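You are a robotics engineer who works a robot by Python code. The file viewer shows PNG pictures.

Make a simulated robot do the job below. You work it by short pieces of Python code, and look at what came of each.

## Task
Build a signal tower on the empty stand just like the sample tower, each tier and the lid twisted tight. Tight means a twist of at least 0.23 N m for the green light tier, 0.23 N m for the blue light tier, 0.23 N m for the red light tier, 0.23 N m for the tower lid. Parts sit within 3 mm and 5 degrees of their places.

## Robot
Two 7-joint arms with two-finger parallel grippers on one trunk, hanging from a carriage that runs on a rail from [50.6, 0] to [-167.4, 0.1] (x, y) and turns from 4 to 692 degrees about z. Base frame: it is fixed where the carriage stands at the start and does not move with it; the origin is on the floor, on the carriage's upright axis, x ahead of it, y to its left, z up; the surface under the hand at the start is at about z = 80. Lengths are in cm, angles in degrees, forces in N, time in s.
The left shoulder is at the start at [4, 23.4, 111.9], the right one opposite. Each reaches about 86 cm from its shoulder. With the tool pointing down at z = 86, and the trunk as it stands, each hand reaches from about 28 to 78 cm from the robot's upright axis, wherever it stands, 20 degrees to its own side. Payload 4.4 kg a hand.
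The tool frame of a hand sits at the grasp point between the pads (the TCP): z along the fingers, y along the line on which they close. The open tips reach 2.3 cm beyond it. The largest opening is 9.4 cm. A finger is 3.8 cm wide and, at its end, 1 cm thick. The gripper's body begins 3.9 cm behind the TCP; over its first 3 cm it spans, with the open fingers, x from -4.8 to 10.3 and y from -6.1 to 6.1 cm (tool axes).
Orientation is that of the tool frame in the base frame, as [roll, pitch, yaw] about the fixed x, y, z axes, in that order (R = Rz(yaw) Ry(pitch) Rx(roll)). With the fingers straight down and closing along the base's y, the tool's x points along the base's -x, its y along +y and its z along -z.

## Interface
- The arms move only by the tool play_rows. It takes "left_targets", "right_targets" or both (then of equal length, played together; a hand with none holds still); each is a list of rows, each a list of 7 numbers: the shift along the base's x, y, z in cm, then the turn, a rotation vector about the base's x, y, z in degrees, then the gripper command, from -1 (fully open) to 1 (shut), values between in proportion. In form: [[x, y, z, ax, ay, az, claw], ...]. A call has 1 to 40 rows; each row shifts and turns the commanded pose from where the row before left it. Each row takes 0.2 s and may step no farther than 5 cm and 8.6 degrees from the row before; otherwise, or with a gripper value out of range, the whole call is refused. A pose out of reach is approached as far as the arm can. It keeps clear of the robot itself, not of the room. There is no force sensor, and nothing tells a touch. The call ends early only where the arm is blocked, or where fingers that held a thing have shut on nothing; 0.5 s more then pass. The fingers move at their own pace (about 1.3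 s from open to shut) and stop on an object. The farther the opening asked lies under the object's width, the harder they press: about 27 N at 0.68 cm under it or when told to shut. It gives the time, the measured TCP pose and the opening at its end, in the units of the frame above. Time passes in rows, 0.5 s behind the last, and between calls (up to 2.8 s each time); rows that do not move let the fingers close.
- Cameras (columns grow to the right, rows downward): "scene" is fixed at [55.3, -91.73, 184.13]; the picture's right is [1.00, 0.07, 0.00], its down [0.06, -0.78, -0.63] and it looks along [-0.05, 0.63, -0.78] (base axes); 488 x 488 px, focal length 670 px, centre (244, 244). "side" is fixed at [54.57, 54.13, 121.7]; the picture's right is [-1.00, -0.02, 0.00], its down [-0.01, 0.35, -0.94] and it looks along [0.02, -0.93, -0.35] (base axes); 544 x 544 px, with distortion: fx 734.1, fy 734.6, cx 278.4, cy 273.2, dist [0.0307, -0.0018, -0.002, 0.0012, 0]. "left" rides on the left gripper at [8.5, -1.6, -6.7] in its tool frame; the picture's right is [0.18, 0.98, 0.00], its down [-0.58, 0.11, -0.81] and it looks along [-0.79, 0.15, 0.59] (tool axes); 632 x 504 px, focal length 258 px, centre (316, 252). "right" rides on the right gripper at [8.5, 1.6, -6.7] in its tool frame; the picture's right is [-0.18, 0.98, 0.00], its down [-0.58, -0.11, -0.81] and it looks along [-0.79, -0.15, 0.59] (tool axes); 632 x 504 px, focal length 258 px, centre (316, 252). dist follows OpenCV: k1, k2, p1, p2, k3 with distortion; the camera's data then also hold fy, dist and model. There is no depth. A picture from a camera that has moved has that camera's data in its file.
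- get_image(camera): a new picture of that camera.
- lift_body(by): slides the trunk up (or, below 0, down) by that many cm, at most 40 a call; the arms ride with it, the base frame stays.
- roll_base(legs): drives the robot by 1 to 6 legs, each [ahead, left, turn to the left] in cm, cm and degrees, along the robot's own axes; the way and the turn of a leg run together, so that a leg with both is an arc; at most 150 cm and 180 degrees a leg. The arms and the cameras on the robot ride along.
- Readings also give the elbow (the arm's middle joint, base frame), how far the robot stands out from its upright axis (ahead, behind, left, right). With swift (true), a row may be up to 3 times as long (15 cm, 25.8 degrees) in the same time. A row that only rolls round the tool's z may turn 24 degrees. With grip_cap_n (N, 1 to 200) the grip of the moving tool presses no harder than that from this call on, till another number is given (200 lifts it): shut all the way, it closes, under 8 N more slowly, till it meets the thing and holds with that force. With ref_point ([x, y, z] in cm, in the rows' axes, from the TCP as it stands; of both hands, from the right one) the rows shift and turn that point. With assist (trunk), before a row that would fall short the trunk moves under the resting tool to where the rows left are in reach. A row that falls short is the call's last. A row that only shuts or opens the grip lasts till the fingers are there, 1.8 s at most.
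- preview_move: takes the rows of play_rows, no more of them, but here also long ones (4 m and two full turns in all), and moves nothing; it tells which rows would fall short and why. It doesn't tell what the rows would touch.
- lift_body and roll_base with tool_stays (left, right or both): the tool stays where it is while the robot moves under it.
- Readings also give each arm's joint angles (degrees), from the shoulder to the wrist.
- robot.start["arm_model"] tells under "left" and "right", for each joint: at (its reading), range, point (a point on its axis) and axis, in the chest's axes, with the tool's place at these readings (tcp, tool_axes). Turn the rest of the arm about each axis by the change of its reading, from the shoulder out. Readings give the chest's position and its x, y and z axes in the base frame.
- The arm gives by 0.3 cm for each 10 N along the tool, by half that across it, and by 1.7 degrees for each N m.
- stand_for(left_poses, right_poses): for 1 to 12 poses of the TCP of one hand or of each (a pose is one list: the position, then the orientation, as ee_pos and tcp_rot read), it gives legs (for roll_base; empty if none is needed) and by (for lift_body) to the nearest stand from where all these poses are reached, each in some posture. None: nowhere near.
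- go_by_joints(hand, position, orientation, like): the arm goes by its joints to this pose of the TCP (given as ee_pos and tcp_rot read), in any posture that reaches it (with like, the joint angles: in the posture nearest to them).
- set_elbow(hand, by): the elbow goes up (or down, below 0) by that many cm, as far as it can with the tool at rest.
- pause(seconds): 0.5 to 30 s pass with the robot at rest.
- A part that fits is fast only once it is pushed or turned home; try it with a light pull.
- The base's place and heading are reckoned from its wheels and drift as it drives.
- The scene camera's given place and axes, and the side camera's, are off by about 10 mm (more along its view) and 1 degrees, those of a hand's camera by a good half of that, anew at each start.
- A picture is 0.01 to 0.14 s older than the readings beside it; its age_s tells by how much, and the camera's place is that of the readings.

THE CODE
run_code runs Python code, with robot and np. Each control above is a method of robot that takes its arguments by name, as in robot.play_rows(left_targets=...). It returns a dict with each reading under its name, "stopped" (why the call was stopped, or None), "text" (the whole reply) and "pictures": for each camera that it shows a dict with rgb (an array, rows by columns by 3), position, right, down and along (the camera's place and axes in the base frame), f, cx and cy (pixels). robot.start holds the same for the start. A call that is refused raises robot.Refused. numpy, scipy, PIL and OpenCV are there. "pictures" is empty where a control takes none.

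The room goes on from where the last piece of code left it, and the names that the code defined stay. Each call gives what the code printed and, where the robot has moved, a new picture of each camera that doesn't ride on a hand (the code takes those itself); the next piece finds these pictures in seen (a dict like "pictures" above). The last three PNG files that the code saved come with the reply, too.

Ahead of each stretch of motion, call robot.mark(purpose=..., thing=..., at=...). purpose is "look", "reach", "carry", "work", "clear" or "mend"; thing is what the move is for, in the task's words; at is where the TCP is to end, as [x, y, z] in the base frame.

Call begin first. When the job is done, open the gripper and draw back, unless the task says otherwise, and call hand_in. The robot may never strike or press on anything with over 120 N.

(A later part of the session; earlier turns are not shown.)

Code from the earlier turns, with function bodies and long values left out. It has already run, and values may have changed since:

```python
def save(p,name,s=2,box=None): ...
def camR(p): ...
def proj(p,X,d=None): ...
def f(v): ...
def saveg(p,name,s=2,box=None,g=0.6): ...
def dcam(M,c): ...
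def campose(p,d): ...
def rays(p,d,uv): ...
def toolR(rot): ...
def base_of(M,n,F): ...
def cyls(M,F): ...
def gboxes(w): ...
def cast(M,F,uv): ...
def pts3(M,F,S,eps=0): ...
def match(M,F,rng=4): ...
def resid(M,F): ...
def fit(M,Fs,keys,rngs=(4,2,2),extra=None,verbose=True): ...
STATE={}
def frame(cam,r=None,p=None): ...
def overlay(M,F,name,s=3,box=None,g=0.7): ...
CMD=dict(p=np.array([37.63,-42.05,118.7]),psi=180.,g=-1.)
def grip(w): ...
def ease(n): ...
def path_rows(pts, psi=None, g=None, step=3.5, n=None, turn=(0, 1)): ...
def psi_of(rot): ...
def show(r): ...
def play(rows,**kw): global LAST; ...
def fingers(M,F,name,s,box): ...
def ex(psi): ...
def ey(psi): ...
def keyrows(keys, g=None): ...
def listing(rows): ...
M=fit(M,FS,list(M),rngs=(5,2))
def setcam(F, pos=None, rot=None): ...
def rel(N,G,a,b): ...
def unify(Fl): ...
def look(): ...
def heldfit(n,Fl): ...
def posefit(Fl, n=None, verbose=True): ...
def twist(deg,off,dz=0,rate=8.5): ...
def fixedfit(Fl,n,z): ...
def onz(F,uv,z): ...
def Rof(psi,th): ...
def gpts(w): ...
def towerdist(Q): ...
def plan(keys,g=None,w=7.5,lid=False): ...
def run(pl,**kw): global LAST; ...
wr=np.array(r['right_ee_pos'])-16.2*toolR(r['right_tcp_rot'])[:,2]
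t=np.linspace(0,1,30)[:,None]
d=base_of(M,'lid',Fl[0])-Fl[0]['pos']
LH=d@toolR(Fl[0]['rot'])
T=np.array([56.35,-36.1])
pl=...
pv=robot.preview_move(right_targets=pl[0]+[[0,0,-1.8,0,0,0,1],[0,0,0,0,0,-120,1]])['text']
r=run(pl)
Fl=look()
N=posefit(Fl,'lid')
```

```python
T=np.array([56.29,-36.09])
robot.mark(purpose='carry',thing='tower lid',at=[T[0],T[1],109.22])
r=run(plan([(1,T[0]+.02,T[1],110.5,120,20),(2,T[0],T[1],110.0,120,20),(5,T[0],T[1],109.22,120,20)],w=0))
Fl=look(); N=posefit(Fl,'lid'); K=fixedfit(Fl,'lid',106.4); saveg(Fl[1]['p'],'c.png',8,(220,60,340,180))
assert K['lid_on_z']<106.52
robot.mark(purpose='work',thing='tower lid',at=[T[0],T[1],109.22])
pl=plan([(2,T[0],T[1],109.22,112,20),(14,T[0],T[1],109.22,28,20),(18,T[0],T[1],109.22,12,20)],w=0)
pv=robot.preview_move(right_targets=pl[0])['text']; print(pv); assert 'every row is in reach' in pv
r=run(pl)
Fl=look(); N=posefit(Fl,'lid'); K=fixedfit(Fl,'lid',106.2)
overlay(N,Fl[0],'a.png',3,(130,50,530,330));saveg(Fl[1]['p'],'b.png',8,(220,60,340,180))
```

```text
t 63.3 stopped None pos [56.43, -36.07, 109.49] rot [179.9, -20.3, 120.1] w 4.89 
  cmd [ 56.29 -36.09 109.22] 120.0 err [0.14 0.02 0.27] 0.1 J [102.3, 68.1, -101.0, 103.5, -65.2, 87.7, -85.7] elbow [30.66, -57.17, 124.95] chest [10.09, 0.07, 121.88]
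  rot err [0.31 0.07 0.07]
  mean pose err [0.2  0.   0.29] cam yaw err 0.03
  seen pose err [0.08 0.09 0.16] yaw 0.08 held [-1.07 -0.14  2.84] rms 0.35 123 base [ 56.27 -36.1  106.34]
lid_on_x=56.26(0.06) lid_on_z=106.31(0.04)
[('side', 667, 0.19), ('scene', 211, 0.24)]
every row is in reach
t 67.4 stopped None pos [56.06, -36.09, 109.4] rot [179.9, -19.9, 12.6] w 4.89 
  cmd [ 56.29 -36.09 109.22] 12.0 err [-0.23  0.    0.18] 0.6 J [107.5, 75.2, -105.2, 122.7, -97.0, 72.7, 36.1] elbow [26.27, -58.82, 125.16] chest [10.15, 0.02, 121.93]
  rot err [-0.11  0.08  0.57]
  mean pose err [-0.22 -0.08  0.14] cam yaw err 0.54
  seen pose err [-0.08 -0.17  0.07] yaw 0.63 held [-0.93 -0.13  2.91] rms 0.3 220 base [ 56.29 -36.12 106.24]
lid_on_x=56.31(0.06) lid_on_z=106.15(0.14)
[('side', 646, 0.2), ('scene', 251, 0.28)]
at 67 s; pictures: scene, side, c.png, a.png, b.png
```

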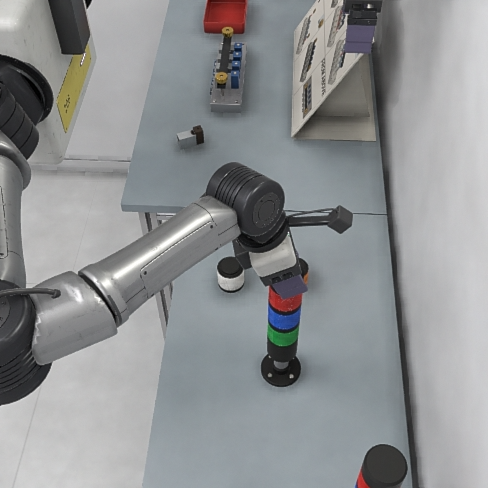

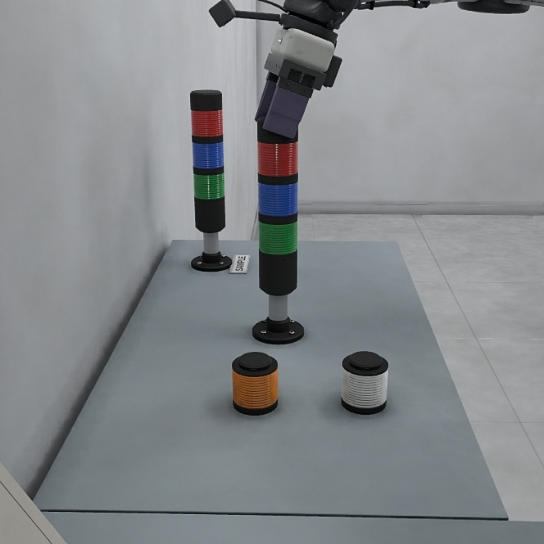

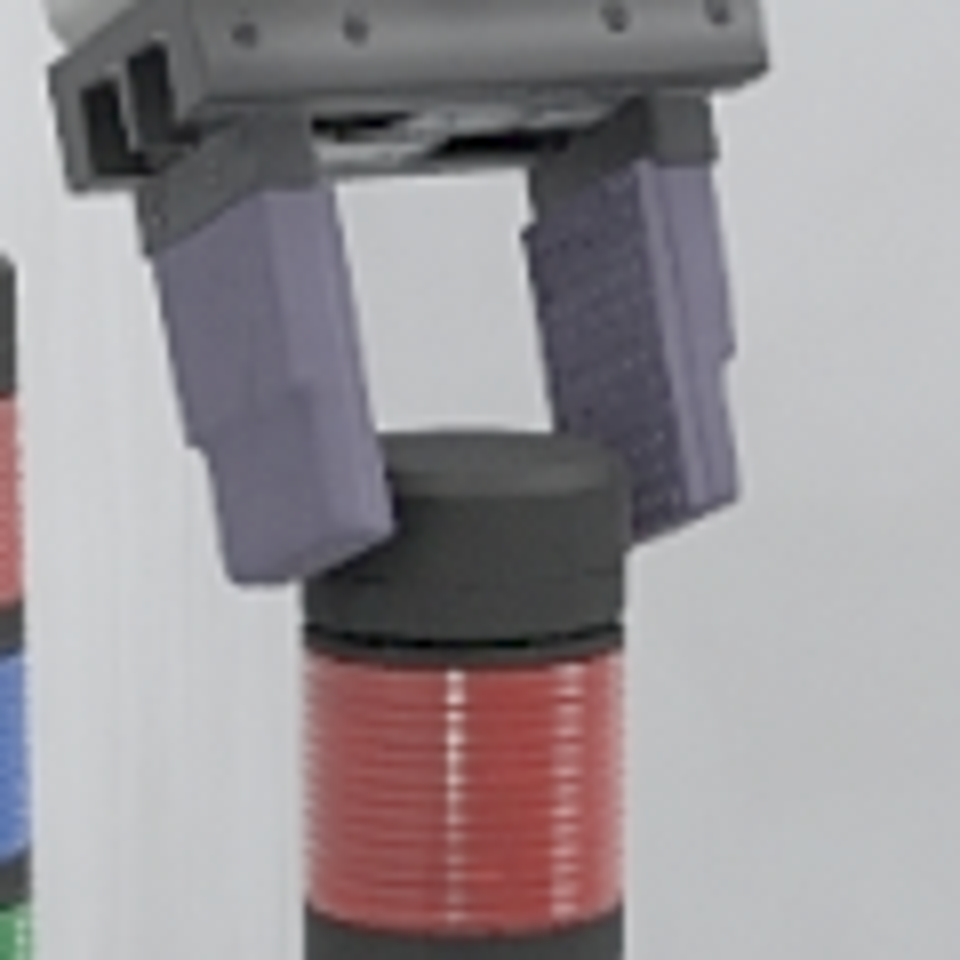

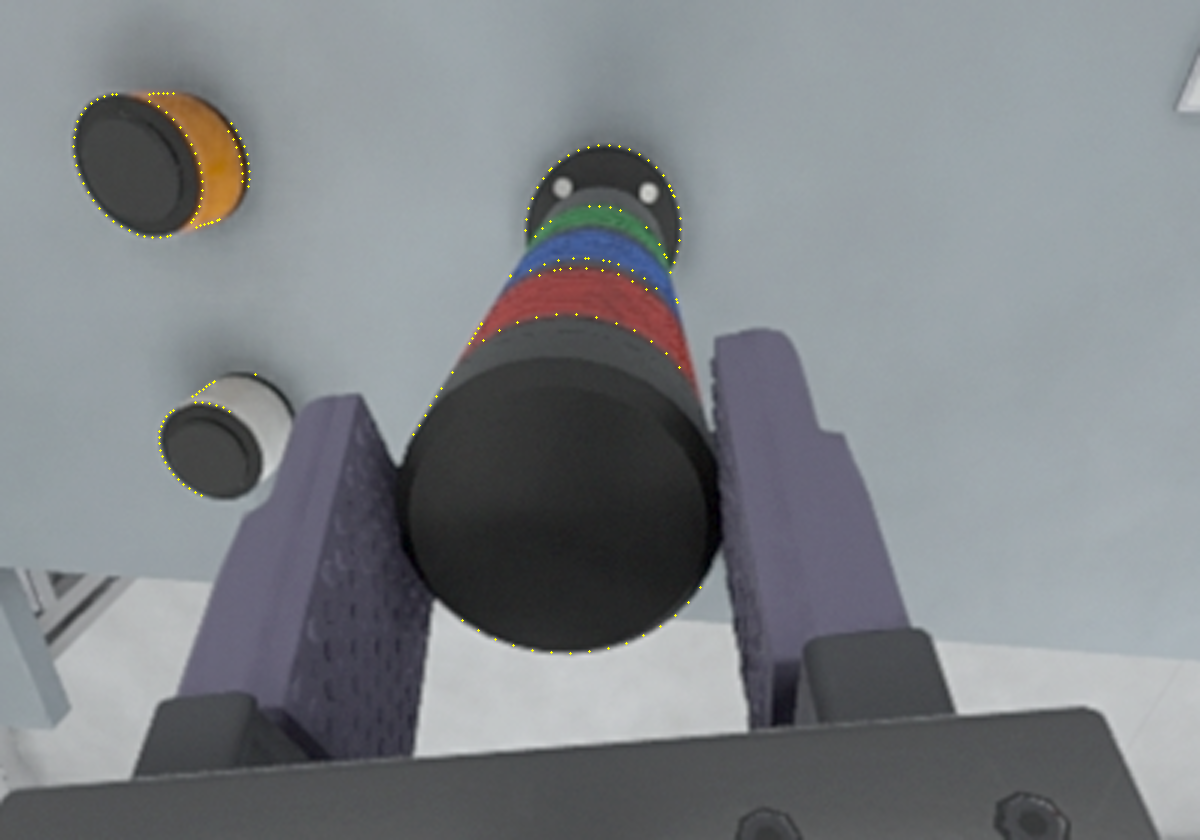

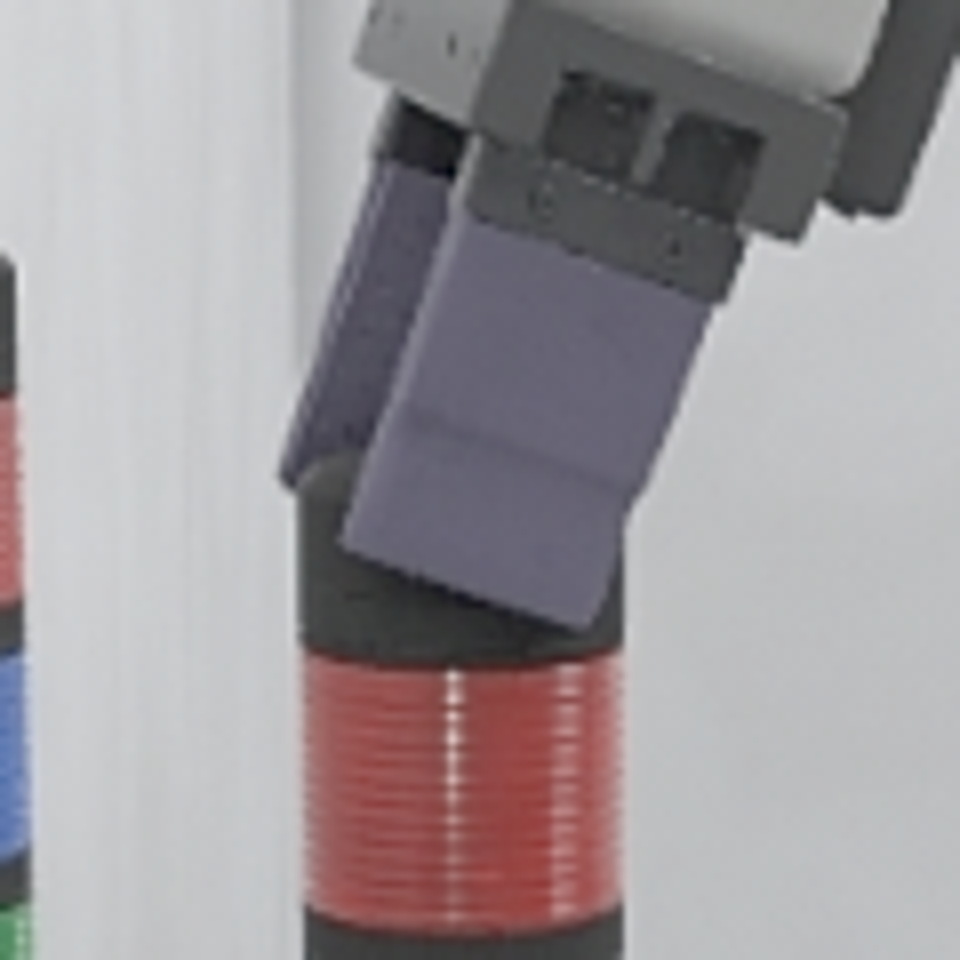

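```python
robot.mark(purpose='work',thing='tower lid',at=[56.02,-36.12,109.62])
r=run(plan([(3,56.02,-36.12,109.27,3,20)],w=0),grip_cap_n=200)
Fl=look(); N=posefit(Fl,'lid')
r=run(plan([(2,56.02,-36.12,109.65,3,20)],w=0))
Fl=look(); N=posefit(Fl,'lid'); K=fixedfit(Fl,'lid',106.2)
overlay(N,Fl[0],'a.png',3,(130,50,530,330));saveg(Fl[1]['p'],'b.png',8,(220,60,340,180))
```

```text
t 68.4 stopped None pos [56.04, -36.07, 109.41] rot [-179.8, -20.7, 4.0] w 4.87 
  cmd [ 56.02 -36.12 109.27] 3.0 err [0.02 0.05 0.14] 1.0 J [107.0, 74.9, -104.8, 123.9, -100.1, 74.4, 46.4] elbow [26.73, -58.93, 125.15] chest [10.2, 0.1, 121.87]
  rot err [ 0.23 -0.69  1.07]
  mean pose err [0.   0.06 0.08] cam yaw err 1.15
  seen pose err [ 0.21 -0.17 -0.01] yaw 1.33 held [-1.01 -0.15  2.9 ] rms 0.3 184 base [ 56.27 -36.13 106.2 ]
t 69.1 stopped None pos [56.03, -36.06, 109.41] rot [-179.9, -20.3, 4.0] w 4.86 
  cmd [ 56.02 -36.12 109.65] 3.0 err [ 0.01  0.06 -0.24] 1.0 J [107.0, 74.7, -104.7, 123.7, -99.9, 74.7, 46.6] elbow [26.57, -58.68, 124.87] chest [10.17, 0.11, 121.86]
  rot err [ 0.11 -0.29  1.03]
  mean pose err [ 0.01  0.   -0.29] cam yaw err 0.87
  seen pose err [ 0.21 -0.14 -0.37] yaw 1.02 held [-1.   -0.14  2.9 ] rms 0.3 184 base [ 56.28 -36.12 106.21]
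lid_on_x=56.23(0.06) lid_on_z=106.06(0.21)
[('side', 649, 0.19), ('scene', 294, 0.19)]
at 69 s; pictures: scene, side, a.png, b.png
```

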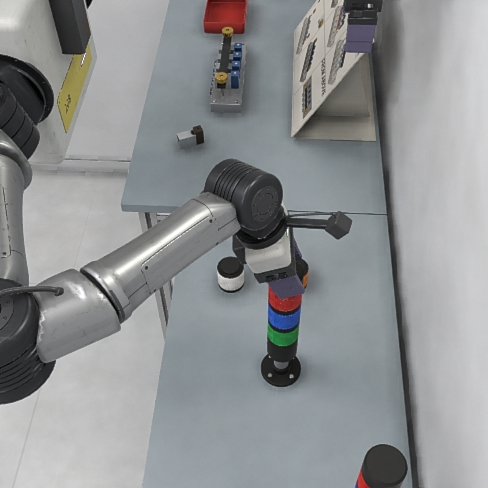

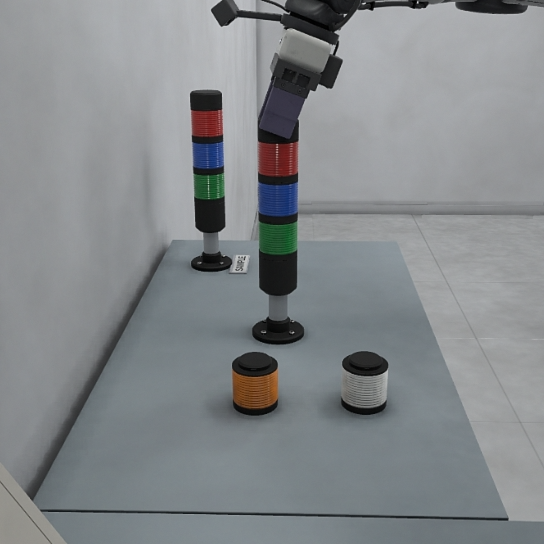

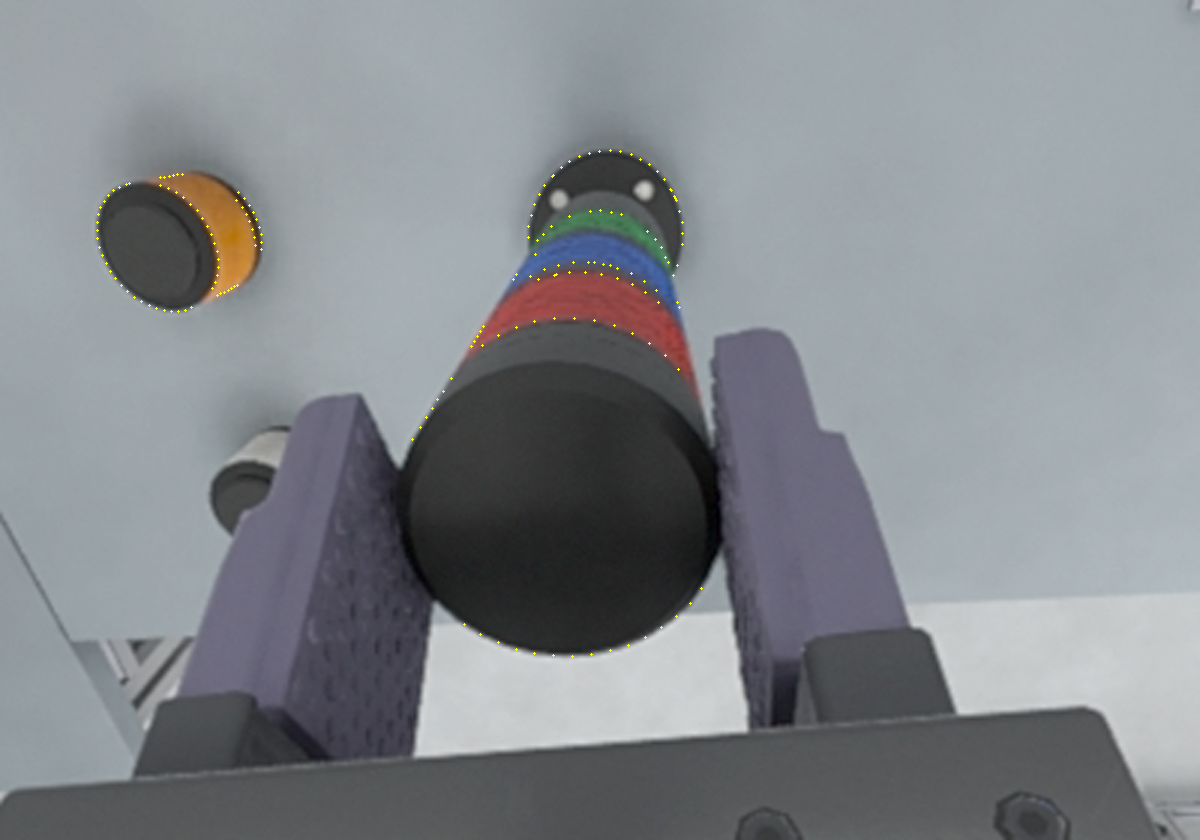

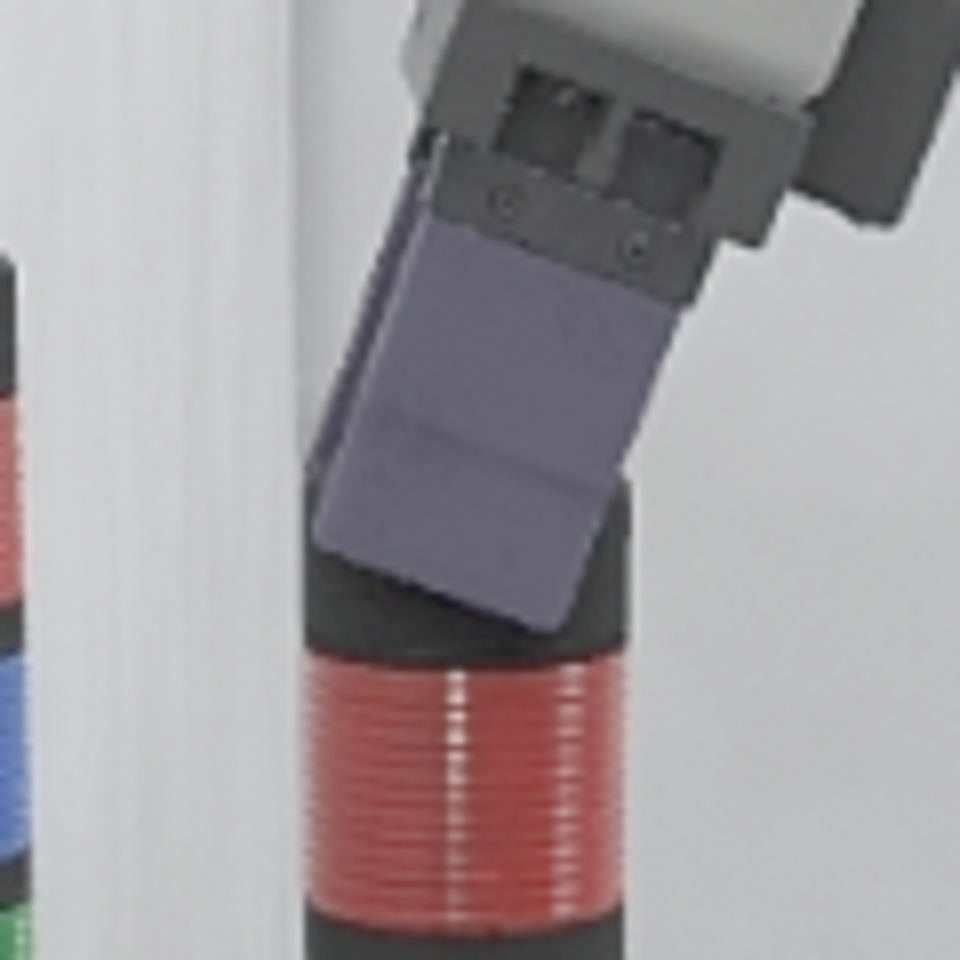

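```python
robot.mark(purpose='clear',thing='tower lid',at=[50,-42,120])
r=play([[0,0,0,0,0,0,-1]]); assert r['right_grip_width']>7
pl=plan([(1,55.5,-36.15,111.1,3,20),(3,53.6,-37.3,115.8,3,20),(6,50,-42,120,3,20)],w=0)
pv=robot.preview_move(right_targets=pl[0])['text']; print(pv); assert 'every row is in reach' in pv
r=run(pl)
STATE['lid']='on'; M.update(lid_on_x=M['stand_x'],lid_on_y=M['stand_y'],lid_on_z=106.14)
Fl=look(); posefit(Fl)
K=fit(M,Fl,[f'{n}_on_{a}' for n in('green','blue','red','lid') for a in 'xyz']+[f'{n}_{a}' for n in('stand','white','orange') for a in 'xy'],rngs=(3,2))
saveg(Fl[1]['p'],'b.png',4,(160,70,400,360),g=.75); saveg(Fl[0]['p'],'a.png',2,g=.75)
```

```text
t 70.2 stopped None pos [56.06, -36.16, 109.89] rot [-179.9, -20.2, 2.9] w 9.36 
  cmd [ 56.02 -36.12 109.65] 3.0 err [ 0.04 -0.04  0.24] -0.1 J [107.3, 74.7, -104.5, 123.8, -99.8, 75.3, 47.5] elbow [26.71, -58.78, 124.96] chest [10.06, -0.1, 122.02]
every row is in reach
t 71.9 stopped None pos [49.98, -42.07, 120.15] rot [-179.9, -20.3, 3.0] w 9.36 
  cmd [ 50. -42. 120.] 3.0 err [-0.02 -0.07  0.15] 0.0 J [117.1, 85.7, -93.5, 125.0, -86.8, 91.6, 36.5] elbow [19.44, -60.57, 124.43] chest [10.07, -0.1, 122.02]
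  rot err [ 0.11 -0.29  0.03]
  mean pose err [-0.06 -0.18  0.13] cam yaw err -0.07
  seen pose err [ 0.1  -0.31 -0.06] yaw -0.14 held [] rms 0.29 240 base 
green_on_x=56.26(0.02) green_on_y=-36.13(0.02) green_on_z=91.19(0.02) blue_on_x=56.28(0.02) blue_on_y=-36.11(0.02) blue_on_z=96.17(0.01) red_on_x=56.27(0.02) red_on_y=-36.11(0.02) red_on_z=101.15(0.01) lid_on_x=56.26(0.01) lid_on_y=-36.10(0.02) lid_on_z=106.13(0.02) stand_x=56.27(0.01) stand_y=-36.11(0.03) white_x=46.25(0.02) white_y=-18.18(0.02) orange_x=58.20(0.01) orange_y=-17.67(0.02)
[('right', 242, 0.3), ('side', 695, 0.19), ('scene', 304, 0.23)]
at 72 s; pictures: scene, side, b.png, a.png
```

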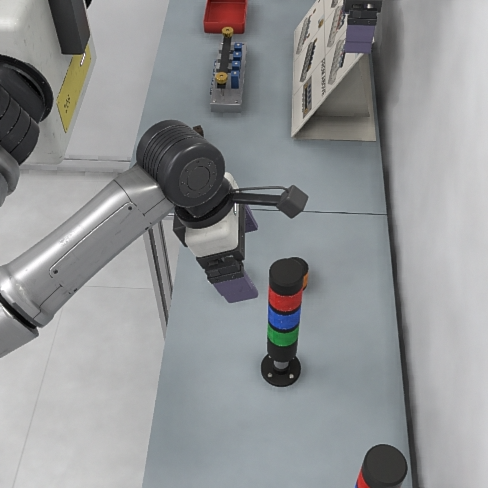

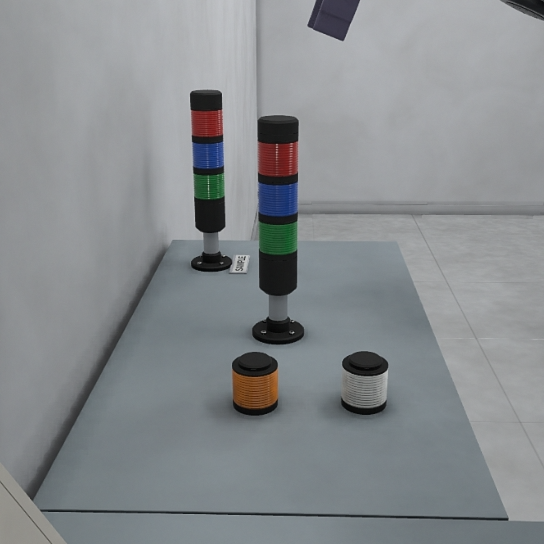

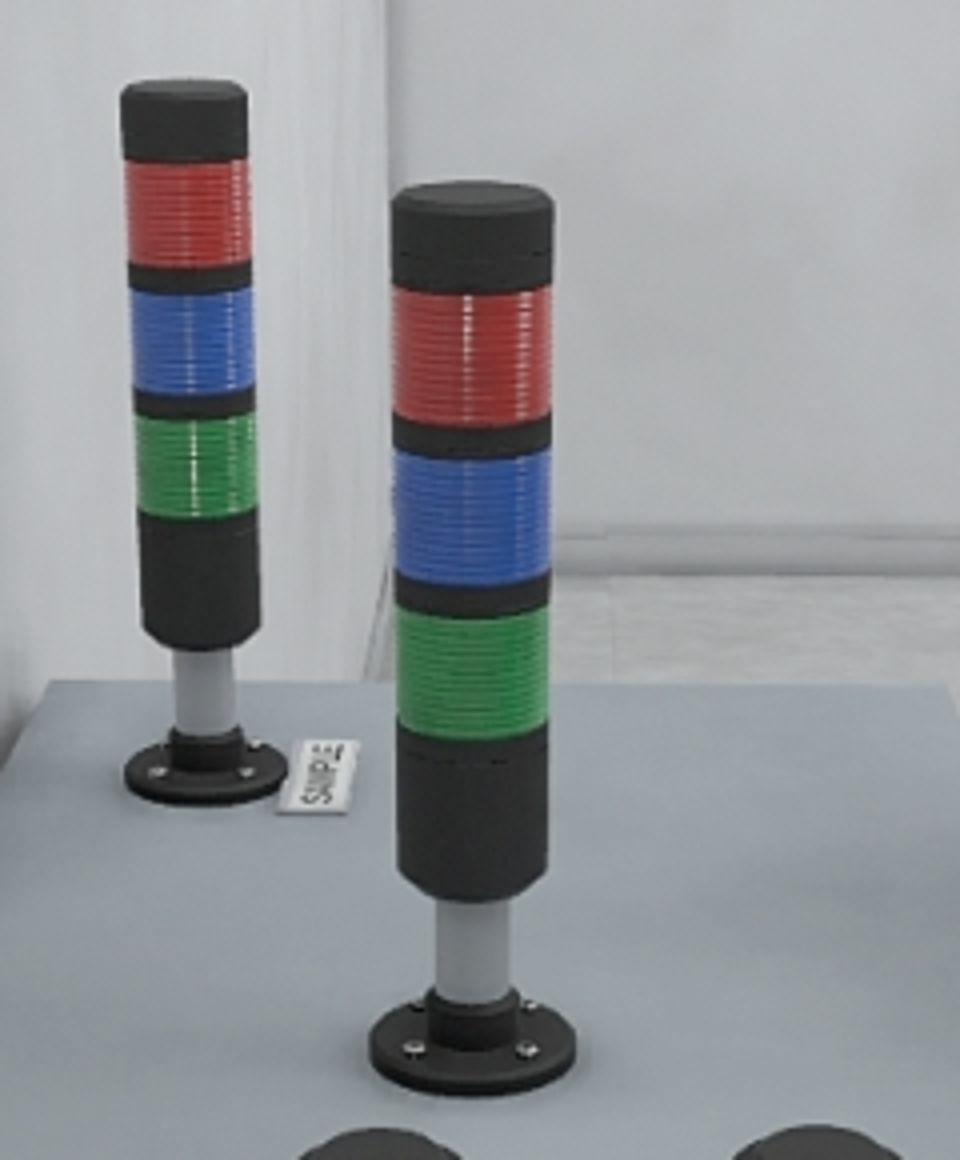

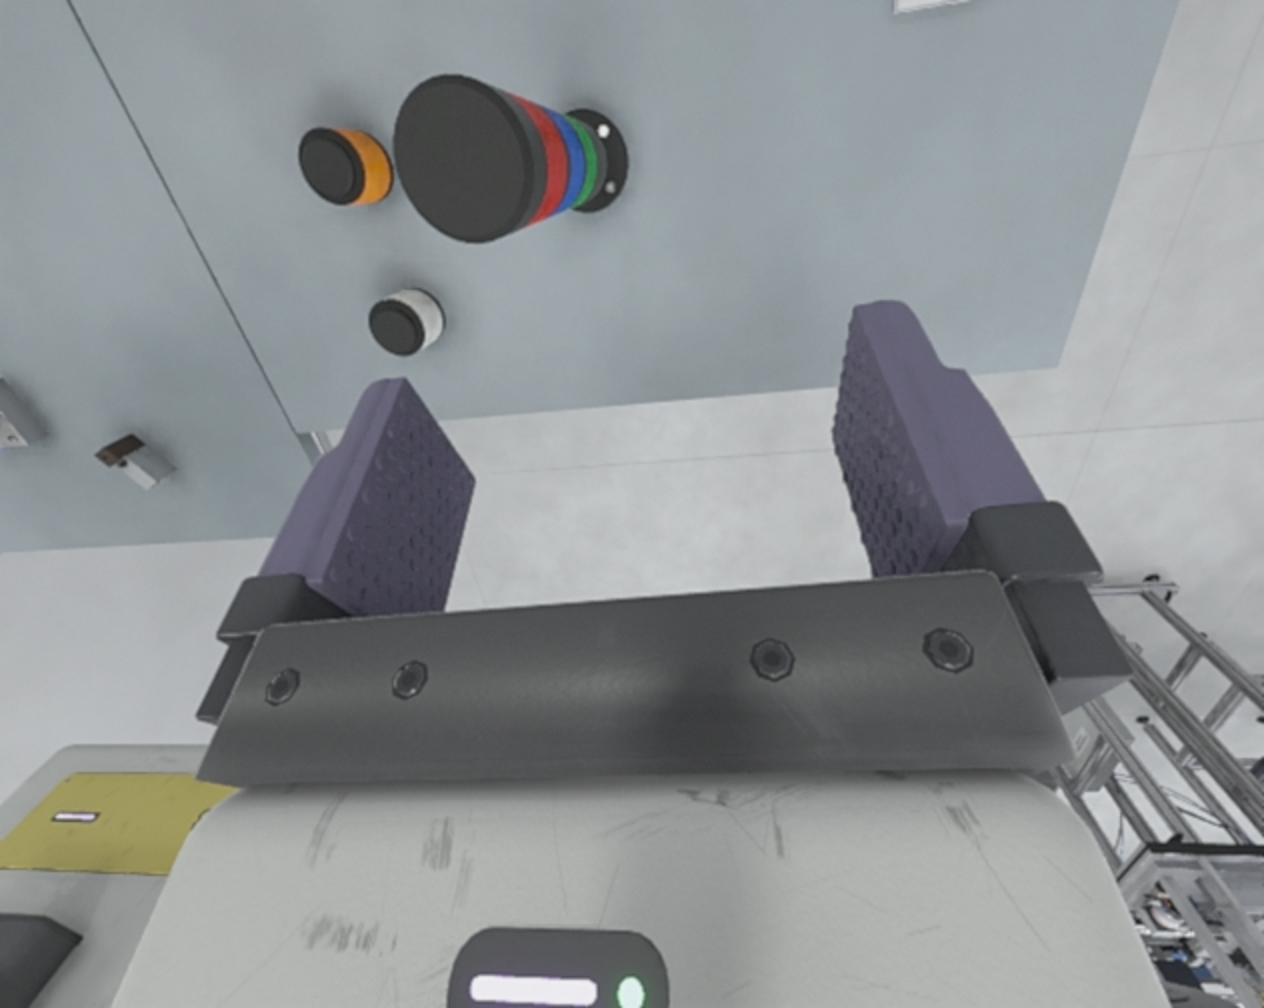

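Request:
hand_in()

```text
Handed in.
```

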